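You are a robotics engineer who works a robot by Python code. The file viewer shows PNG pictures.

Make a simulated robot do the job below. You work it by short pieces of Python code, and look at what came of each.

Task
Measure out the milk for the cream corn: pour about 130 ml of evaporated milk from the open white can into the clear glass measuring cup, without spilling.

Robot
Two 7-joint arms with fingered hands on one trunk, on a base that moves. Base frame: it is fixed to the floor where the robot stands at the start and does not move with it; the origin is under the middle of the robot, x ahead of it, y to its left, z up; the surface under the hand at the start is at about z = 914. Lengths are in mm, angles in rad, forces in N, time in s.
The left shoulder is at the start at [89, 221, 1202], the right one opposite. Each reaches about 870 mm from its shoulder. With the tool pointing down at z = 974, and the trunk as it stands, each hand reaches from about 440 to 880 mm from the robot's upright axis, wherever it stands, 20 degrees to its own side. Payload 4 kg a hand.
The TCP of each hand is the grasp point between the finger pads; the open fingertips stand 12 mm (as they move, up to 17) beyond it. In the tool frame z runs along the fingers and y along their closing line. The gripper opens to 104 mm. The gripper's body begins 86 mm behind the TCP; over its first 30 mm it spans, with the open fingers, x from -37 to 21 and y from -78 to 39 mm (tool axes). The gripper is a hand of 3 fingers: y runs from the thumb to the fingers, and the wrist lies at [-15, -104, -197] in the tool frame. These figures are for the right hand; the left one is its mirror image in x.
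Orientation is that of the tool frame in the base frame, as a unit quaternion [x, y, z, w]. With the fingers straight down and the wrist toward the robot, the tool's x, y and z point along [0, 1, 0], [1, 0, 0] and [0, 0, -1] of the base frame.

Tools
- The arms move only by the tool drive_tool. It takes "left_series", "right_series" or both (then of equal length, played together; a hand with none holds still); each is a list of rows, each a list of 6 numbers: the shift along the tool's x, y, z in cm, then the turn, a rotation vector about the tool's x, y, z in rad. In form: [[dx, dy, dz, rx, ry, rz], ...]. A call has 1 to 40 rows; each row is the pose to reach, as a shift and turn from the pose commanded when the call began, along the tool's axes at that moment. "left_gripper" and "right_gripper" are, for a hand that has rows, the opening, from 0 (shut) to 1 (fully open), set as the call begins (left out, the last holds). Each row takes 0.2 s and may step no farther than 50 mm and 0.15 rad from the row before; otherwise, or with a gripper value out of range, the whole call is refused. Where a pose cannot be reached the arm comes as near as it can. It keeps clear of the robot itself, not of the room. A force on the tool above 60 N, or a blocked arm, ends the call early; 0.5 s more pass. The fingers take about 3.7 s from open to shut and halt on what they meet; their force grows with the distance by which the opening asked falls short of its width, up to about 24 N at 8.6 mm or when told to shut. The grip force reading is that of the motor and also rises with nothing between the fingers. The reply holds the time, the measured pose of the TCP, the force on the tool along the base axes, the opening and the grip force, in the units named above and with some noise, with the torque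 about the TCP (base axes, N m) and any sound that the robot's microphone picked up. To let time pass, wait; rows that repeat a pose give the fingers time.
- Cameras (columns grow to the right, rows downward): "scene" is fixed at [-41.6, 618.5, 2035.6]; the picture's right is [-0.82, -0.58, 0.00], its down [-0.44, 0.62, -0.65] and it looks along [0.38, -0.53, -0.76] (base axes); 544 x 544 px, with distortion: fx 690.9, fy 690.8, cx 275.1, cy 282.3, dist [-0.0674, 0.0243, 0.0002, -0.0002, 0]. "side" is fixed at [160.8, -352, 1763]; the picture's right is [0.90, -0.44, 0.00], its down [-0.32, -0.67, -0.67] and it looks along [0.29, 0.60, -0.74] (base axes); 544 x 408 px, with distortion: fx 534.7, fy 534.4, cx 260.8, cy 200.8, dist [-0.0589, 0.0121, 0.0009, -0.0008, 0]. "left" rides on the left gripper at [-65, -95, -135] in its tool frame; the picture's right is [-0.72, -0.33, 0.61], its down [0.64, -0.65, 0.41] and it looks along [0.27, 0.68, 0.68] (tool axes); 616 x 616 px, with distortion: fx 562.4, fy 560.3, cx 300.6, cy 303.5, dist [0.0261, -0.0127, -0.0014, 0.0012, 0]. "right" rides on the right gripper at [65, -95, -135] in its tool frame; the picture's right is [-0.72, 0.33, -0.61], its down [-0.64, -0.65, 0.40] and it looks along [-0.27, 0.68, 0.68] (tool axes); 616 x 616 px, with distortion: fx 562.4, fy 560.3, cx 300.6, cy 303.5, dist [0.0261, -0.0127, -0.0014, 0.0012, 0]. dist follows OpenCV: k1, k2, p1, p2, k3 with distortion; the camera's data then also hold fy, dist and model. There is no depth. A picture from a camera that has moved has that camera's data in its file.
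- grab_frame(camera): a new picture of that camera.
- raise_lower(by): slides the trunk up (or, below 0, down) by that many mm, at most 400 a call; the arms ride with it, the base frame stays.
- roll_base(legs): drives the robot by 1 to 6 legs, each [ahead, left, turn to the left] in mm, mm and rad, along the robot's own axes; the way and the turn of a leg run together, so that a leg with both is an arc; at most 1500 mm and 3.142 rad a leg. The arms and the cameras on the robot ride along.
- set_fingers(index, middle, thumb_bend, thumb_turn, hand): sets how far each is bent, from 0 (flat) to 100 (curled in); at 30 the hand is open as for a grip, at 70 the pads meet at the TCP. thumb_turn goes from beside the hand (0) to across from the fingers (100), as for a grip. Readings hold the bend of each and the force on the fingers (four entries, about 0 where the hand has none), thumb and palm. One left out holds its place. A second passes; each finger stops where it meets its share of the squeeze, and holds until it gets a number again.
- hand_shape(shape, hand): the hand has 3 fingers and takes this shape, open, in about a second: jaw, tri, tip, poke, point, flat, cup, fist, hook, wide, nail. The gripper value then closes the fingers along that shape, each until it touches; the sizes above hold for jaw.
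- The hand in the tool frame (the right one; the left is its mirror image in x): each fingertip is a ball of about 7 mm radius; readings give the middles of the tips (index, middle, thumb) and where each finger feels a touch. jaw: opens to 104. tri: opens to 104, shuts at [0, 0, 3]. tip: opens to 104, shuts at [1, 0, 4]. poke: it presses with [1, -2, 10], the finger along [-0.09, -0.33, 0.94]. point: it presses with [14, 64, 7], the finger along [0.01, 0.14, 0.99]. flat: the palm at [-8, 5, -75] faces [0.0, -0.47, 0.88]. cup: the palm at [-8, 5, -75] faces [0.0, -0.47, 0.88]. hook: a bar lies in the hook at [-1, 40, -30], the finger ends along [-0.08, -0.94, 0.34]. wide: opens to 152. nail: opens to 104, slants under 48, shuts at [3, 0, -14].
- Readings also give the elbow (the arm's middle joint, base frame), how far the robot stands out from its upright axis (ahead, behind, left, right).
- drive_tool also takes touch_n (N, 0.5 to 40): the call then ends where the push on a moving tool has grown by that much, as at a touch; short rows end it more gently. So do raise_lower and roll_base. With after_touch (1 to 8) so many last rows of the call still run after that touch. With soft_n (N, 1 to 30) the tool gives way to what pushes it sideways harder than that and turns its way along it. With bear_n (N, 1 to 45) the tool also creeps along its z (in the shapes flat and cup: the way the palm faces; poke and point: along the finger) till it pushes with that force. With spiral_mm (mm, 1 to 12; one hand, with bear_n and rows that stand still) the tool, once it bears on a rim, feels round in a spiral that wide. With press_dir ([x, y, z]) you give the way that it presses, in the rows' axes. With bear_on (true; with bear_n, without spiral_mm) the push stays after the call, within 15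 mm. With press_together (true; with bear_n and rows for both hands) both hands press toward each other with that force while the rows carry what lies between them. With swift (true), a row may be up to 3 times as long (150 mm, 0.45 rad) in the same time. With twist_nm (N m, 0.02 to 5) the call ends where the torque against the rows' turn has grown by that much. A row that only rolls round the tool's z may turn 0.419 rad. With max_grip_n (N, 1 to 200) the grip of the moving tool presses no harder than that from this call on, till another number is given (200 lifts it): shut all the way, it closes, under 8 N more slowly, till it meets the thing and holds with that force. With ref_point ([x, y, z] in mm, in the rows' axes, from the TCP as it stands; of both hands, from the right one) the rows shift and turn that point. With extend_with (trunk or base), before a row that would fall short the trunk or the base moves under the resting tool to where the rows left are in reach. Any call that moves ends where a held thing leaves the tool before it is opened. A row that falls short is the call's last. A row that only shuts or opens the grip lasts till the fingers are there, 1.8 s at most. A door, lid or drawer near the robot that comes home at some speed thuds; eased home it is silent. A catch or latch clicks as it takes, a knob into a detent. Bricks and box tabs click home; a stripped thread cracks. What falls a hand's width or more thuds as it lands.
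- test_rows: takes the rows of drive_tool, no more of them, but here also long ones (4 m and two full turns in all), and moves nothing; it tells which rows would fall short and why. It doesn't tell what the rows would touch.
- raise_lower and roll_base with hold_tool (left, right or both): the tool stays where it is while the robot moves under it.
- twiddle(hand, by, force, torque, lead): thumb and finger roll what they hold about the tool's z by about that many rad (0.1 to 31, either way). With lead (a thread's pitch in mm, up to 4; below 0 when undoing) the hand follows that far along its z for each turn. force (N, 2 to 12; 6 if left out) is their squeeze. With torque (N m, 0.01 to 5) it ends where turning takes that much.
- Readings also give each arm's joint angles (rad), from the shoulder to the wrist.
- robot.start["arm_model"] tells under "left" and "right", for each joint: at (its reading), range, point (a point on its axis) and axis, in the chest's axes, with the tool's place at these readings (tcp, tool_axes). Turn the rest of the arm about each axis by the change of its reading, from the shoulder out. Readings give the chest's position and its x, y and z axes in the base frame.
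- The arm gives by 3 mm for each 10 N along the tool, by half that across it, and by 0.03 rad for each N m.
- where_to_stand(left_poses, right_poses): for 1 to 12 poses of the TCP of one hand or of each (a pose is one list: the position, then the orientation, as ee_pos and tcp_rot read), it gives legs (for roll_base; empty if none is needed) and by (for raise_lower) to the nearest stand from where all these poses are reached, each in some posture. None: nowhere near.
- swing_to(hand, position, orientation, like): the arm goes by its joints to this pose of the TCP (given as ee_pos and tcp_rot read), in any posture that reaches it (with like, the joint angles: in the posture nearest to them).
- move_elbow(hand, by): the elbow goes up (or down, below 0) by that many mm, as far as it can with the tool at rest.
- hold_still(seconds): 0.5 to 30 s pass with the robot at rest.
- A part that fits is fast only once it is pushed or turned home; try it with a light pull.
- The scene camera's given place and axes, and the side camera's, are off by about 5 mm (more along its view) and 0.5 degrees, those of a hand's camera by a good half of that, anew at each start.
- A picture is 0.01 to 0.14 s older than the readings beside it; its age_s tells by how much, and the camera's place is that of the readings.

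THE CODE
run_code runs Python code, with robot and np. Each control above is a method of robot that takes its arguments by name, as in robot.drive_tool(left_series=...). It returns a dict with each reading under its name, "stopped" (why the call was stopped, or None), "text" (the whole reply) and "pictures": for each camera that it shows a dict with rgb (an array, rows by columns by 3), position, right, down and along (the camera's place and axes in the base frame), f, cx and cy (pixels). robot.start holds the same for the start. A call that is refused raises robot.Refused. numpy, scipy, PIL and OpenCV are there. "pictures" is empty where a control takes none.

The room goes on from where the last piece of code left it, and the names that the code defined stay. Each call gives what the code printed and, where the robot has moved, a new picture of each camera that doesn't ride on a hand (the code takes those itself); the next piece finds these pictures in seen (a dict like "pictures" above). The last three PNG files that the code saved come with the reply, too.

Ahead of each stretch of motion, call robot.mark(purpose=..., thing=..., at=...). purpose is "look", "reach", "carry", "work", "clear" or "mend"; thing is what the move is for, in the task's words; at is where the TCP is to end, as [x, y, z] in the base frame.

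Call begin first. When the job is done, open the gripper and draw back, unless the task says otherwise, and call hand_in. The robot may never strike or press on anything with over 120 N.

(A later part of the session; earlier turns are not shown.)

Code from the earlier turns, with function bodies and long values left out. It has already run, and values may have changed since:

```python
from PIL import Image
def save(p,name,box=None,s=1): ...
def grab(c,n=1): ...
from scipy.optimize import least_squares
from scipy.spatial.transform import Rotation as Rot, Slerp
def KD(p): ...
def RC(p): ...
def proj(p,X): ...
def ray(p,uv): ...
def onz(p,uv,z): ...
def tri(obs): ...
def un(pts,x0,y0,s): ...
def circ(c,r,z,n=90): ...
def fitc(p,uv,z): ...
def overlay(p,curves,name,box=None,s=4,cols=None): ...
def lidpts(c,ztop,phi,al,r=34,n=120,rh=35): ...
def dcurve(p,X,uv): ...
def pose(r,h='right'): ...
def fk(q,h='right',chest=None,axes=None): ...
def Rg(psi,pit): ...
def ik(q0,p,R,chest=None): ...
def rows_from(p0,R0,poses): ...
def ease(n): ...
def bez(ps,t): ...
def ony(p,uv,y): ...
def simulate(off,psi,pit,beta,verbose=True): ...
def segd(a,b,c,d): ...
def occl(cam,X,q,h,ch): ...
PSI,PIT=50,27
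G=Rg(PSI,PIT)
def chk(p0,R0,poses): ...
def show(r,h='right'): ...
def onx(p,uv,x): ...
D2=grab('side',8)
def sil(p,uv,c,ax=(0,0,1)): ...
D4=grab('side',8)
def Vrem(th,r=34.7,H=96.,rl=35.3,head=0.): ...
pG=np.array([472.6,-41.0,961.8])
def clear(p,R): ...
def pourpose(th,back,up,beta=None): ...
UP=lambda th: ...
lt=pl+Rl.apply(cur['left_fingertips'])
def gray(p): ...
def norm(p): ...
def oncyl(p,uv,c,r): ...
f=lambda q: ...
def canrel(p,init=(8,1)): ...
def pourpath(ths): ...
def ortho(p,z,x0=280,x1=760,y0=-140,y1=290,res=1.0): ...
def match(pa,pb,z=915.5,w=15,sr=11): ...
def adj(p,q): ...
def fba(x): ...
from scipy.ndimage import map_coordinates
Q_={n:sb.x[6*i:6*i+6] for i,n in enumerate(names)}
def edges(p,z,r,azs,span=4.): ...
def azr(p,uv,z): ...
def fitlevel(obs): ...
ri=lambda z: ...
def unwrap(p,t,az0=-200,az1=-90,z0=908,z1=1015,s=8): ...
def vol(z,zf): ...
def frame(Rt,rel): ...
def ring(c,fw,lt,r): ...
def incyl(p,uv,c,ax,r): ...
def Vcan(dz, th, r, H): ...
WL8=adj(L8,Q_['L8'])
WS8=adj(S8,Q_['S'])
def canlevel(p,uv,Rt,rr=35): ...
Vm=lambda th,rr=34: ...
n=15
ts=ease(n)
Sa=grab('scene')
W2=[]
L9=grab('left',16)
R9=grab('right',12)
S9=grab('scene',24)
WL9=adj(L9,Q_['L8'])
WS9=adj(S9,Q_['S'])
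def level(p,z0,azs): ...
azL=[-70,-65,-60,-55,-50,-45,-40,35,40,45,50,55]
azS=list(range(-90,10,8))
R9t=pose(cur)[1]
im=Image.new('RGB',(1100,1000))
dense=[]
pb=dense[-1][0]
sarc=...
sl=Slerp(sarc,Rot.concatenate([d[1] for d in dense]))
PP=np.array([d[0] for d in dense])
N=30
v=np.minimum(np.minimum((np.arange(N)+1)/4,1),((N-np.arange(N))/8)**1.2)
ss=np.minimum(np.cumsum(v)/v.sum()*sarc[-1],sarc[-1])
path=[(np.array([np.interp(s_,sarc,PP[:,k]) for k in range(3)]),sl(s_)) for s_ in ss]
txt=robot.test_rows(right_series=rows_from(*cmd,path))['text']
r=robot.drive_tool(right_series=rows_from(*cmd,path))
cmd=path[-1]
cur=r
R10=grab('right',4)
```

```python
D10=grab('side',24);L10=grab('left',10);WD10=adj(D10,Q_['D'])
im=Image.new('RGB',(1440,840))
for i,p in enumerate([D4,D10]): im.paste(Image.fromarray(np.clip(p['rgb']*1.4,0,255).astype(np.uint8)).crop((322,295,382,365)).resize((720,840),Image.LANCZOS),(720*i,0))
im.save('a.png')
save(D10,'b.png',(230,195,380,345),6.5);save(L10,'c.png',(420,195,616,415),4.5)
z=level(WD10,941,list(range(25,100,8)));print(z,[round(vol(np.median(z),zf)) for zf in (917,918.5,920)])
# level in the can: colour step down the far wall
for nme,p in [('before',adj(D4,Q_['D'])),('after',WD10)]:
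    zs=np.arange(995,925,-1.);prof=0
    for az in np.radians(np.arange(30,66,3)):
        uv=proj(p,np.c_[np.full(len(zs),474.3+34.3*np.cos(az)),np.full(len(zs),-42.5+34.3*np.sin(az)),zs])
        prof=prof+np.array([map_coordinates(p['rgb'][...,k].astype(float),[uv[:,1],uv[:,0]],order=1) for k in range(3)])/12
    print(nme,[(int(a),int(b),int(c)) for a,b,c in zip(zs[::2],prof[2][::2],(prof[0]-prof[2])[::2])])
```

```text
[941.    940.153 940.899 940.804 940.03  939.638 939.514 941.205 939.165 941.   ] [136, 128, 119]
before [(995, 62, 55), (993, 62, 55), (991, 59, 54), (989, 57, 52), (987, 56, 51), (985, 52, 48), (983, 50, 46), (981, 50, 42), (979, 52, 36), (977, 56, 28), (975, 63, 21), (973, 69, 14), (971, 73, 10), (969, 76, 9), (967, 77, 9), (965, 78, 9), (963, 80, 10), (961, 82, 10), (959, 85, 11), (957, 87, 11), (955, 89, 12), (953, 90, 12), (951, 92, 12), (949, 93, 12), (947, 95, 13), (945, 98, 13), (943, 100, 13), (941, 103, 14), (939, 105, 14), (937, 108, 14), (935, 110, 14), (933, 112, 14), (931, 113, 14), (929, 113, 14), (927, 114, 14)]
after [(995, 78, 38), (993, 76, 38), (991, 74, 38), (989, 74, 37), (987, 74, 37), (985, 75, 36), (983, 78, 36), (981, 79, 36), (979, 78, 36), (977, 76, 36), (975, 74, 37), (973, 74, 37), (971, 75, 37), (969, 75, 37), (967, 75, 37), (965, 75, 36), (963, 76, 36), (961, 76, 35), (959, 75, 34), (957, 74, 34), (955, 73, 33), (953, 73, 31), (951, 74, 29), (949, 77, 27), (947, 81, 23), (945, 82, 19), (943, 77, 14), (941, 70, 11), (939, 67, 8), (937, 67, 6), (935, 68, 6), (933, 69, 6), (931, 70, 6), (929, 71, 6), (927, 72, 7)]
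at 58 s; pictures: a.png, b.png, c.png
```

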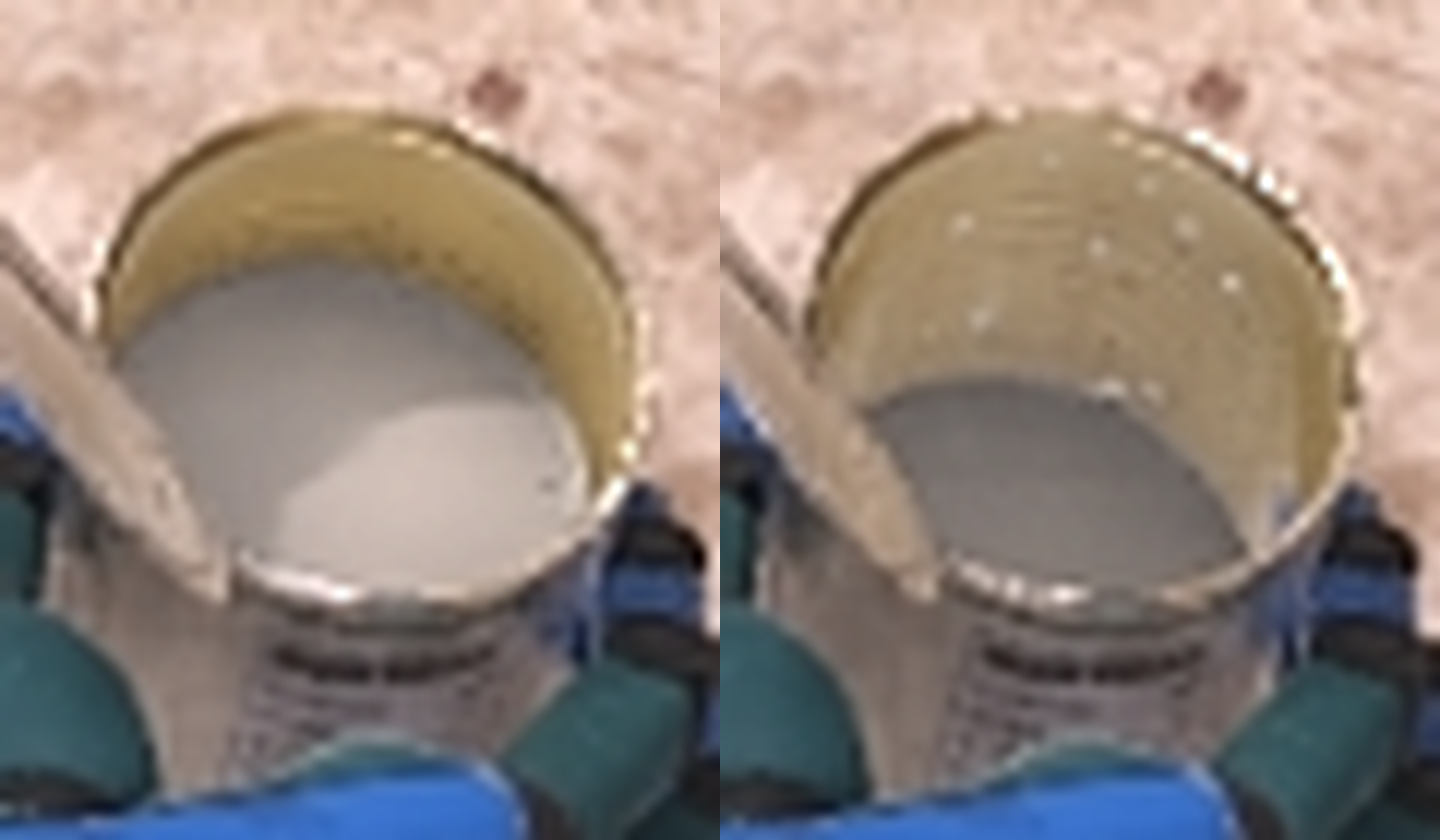

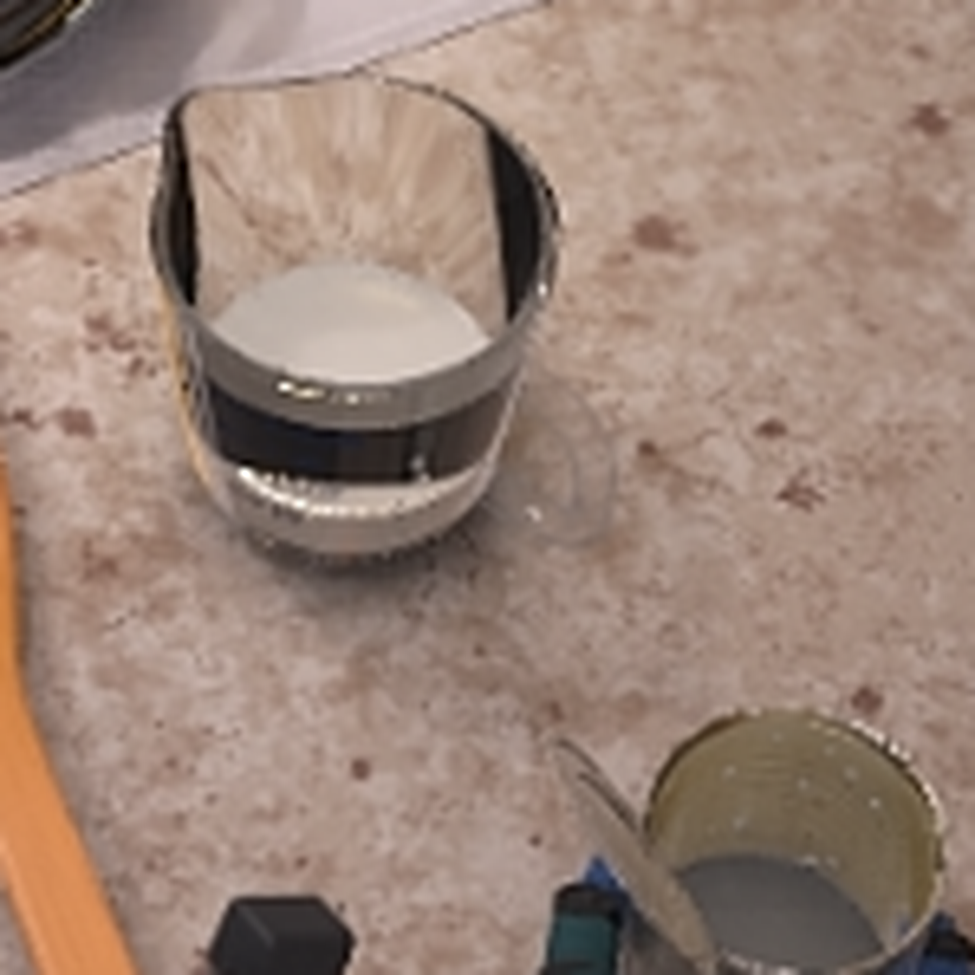

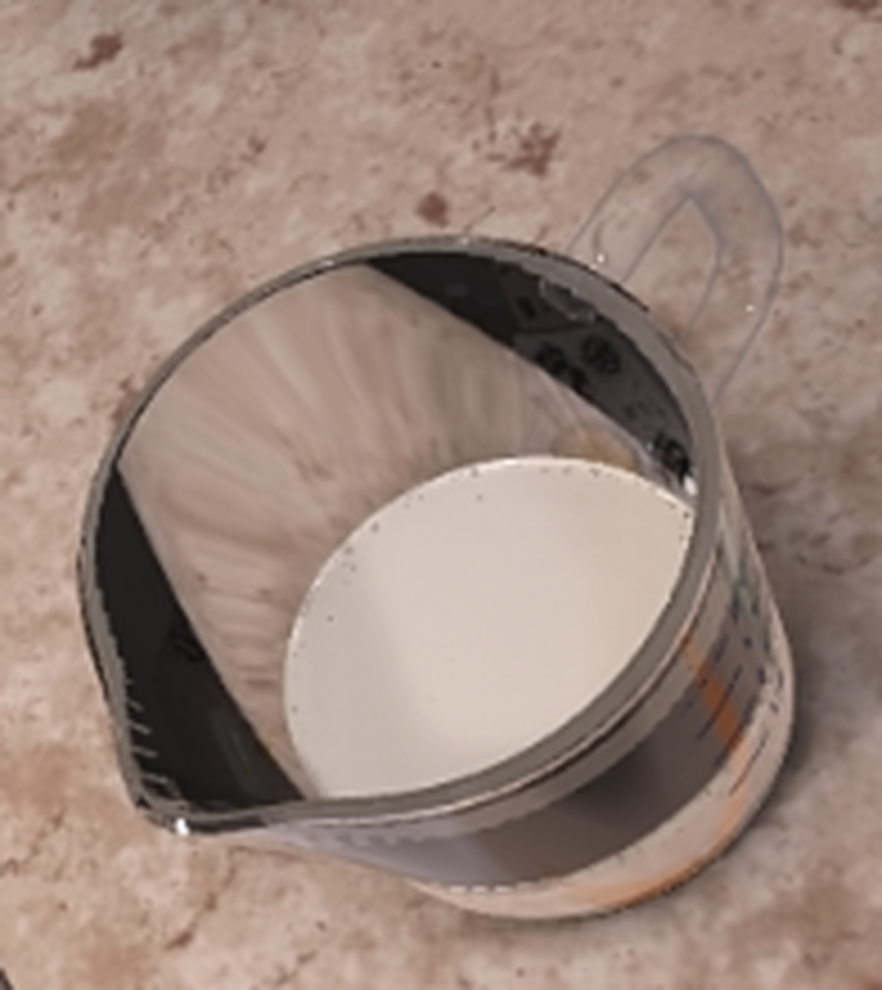

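```python
end=pG-G.apply([0,0,150])+[0,0,55]
robot.mark(purpose='clear',thing='open white can of evaporated milk',at=end.round().tolist())
r=robot.drive_tool(right_series=[[0]*6],right_gripper=1.0)
print(r['right_gripper_width'],r['right_finger forces'],r['stopped'])
assert r['right_gripper_width']>88
path=[(bez([pG,pG-G.apply([0,0,85]),end],t),G) for t in ease(9)]
r=robot.drive_tool(right_series=rows_from(pG,G,path));cmd=path[-1];cur=r;show(r)
D11=grab('side',8)
im=Image.new('RGB',(1500,1065))
for i,p in enumerate([D2,D11]): im.paste(Image.fromarray(p['rgb']).crop((240,195,390,408)).resize((750,1065),Image.LANCZOS),(750*i,0))
im.save('a.png');save(grab('right',3),'r.png',s=1.4)
```

```text
101.4 [0.0, 0.0, 0.0, 0.1, 0.0, 0.0] None
t 61.7 stopped None
  right_ee_pos [385.0, -143.6, 1085.7]
  right_tcp_rot [0.772, 0.36, 0.474, -0.22]
  right_contact_force [-1.2, -0.4, 0.2]
  right_wrist_torque [0.02, -0.01, 0.03]
  right_gripper_width 101.4
  right_gripper_force 0.1
  right_shape jaw
  right_bend [31.0, 30.0, 30.0, 97.0]
  right_finger forces [0.0, 0.1, 0.0, 0.0, 0.0, 0.0]
  right_fingertips [[5.7, 58.3, 2.6], [-10.9, 59.0, 4.2], [0.1, -58.9, 2.0]]
  right_joint angles [0.881, 1.03, -0.894, 2.41, 0.223, -1.379, 2.576]
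  right_elbow [123.4, -528.1, 1114.1]
  right joints allow a turn about the tool's z of [1.222, -1.396]
  chest position [-168.7, -73.8, 1188.4]
at 62 s; pictures: scene, side, a.png, r.png
```

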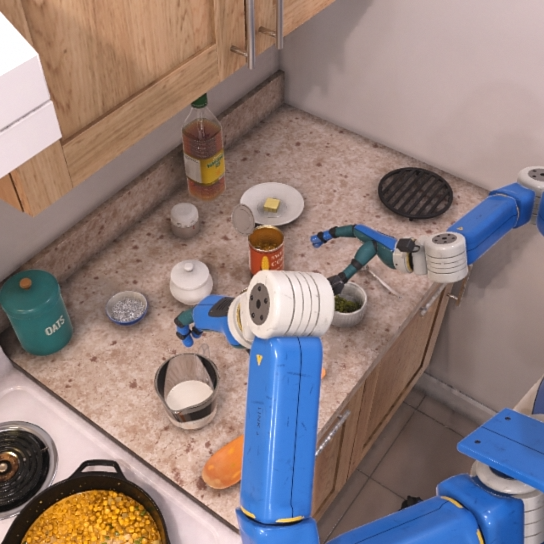

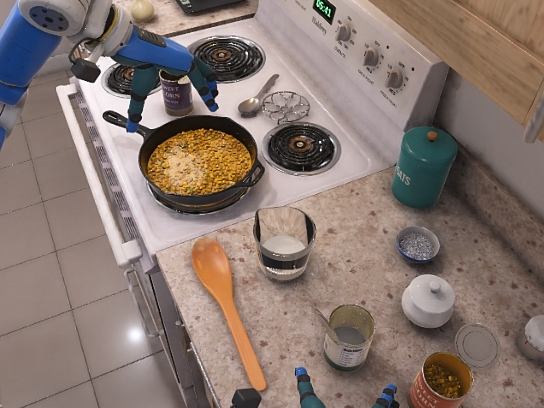

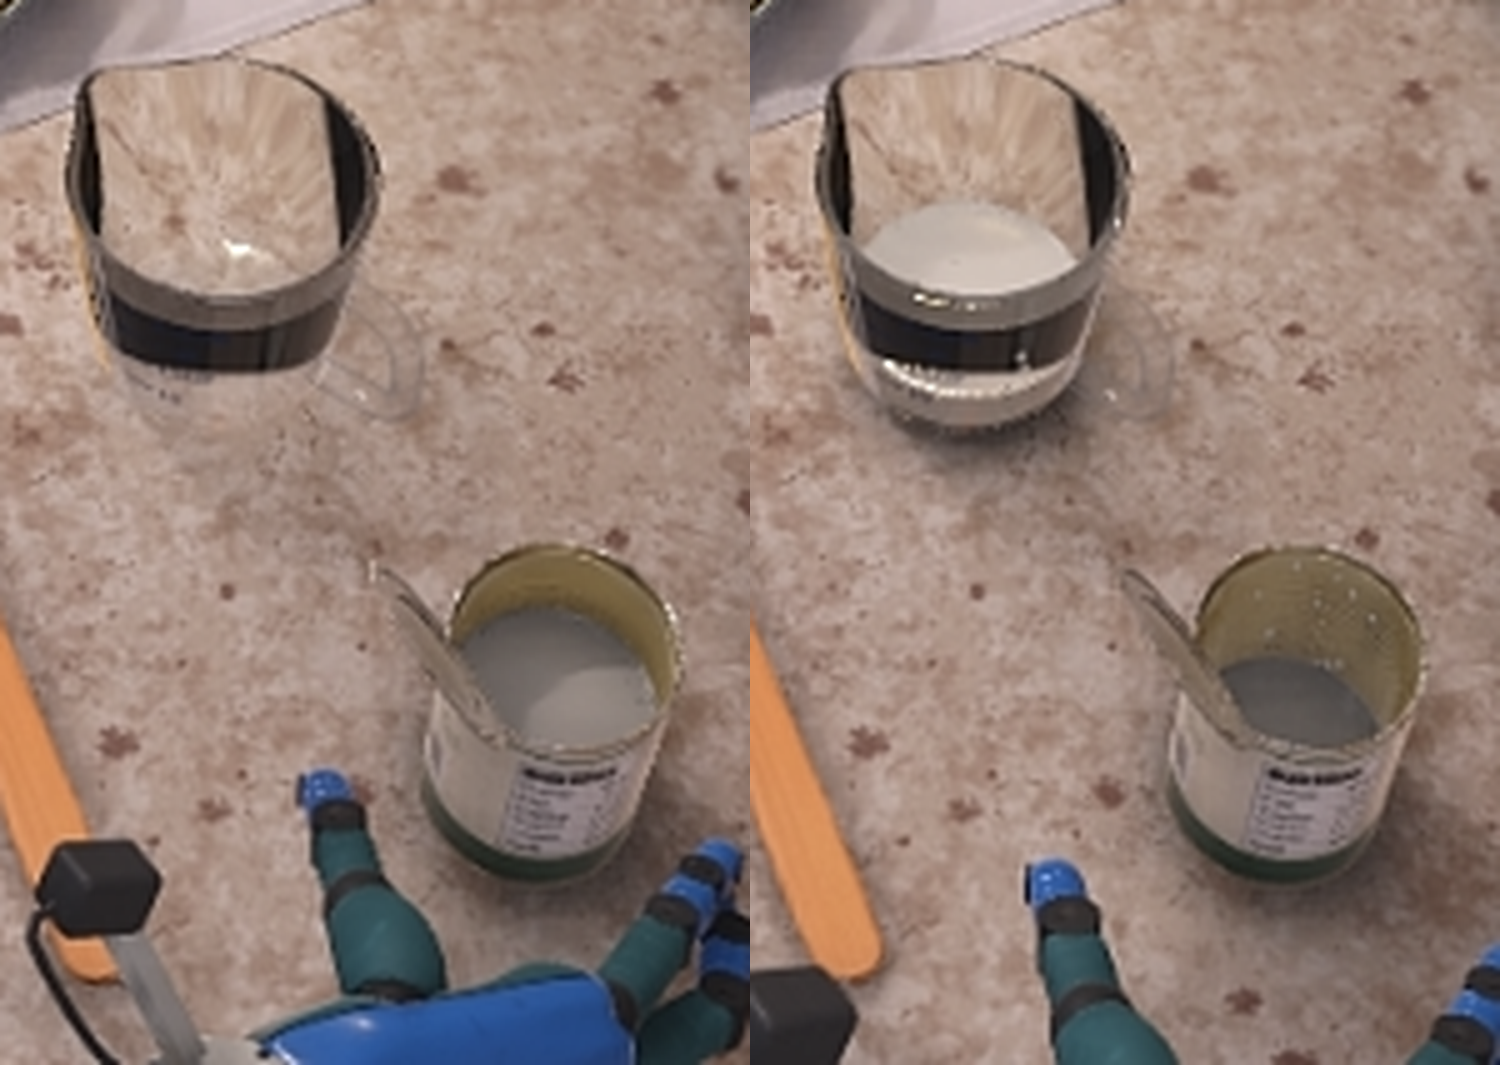

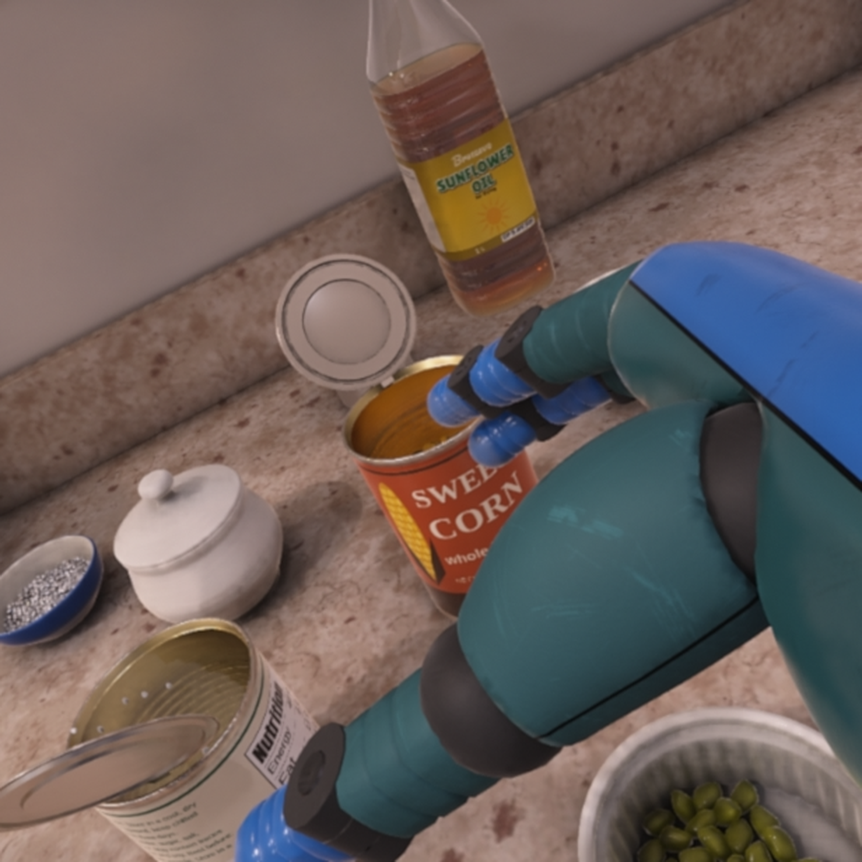

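Request:
hand_in()

```text
Handed in.
```

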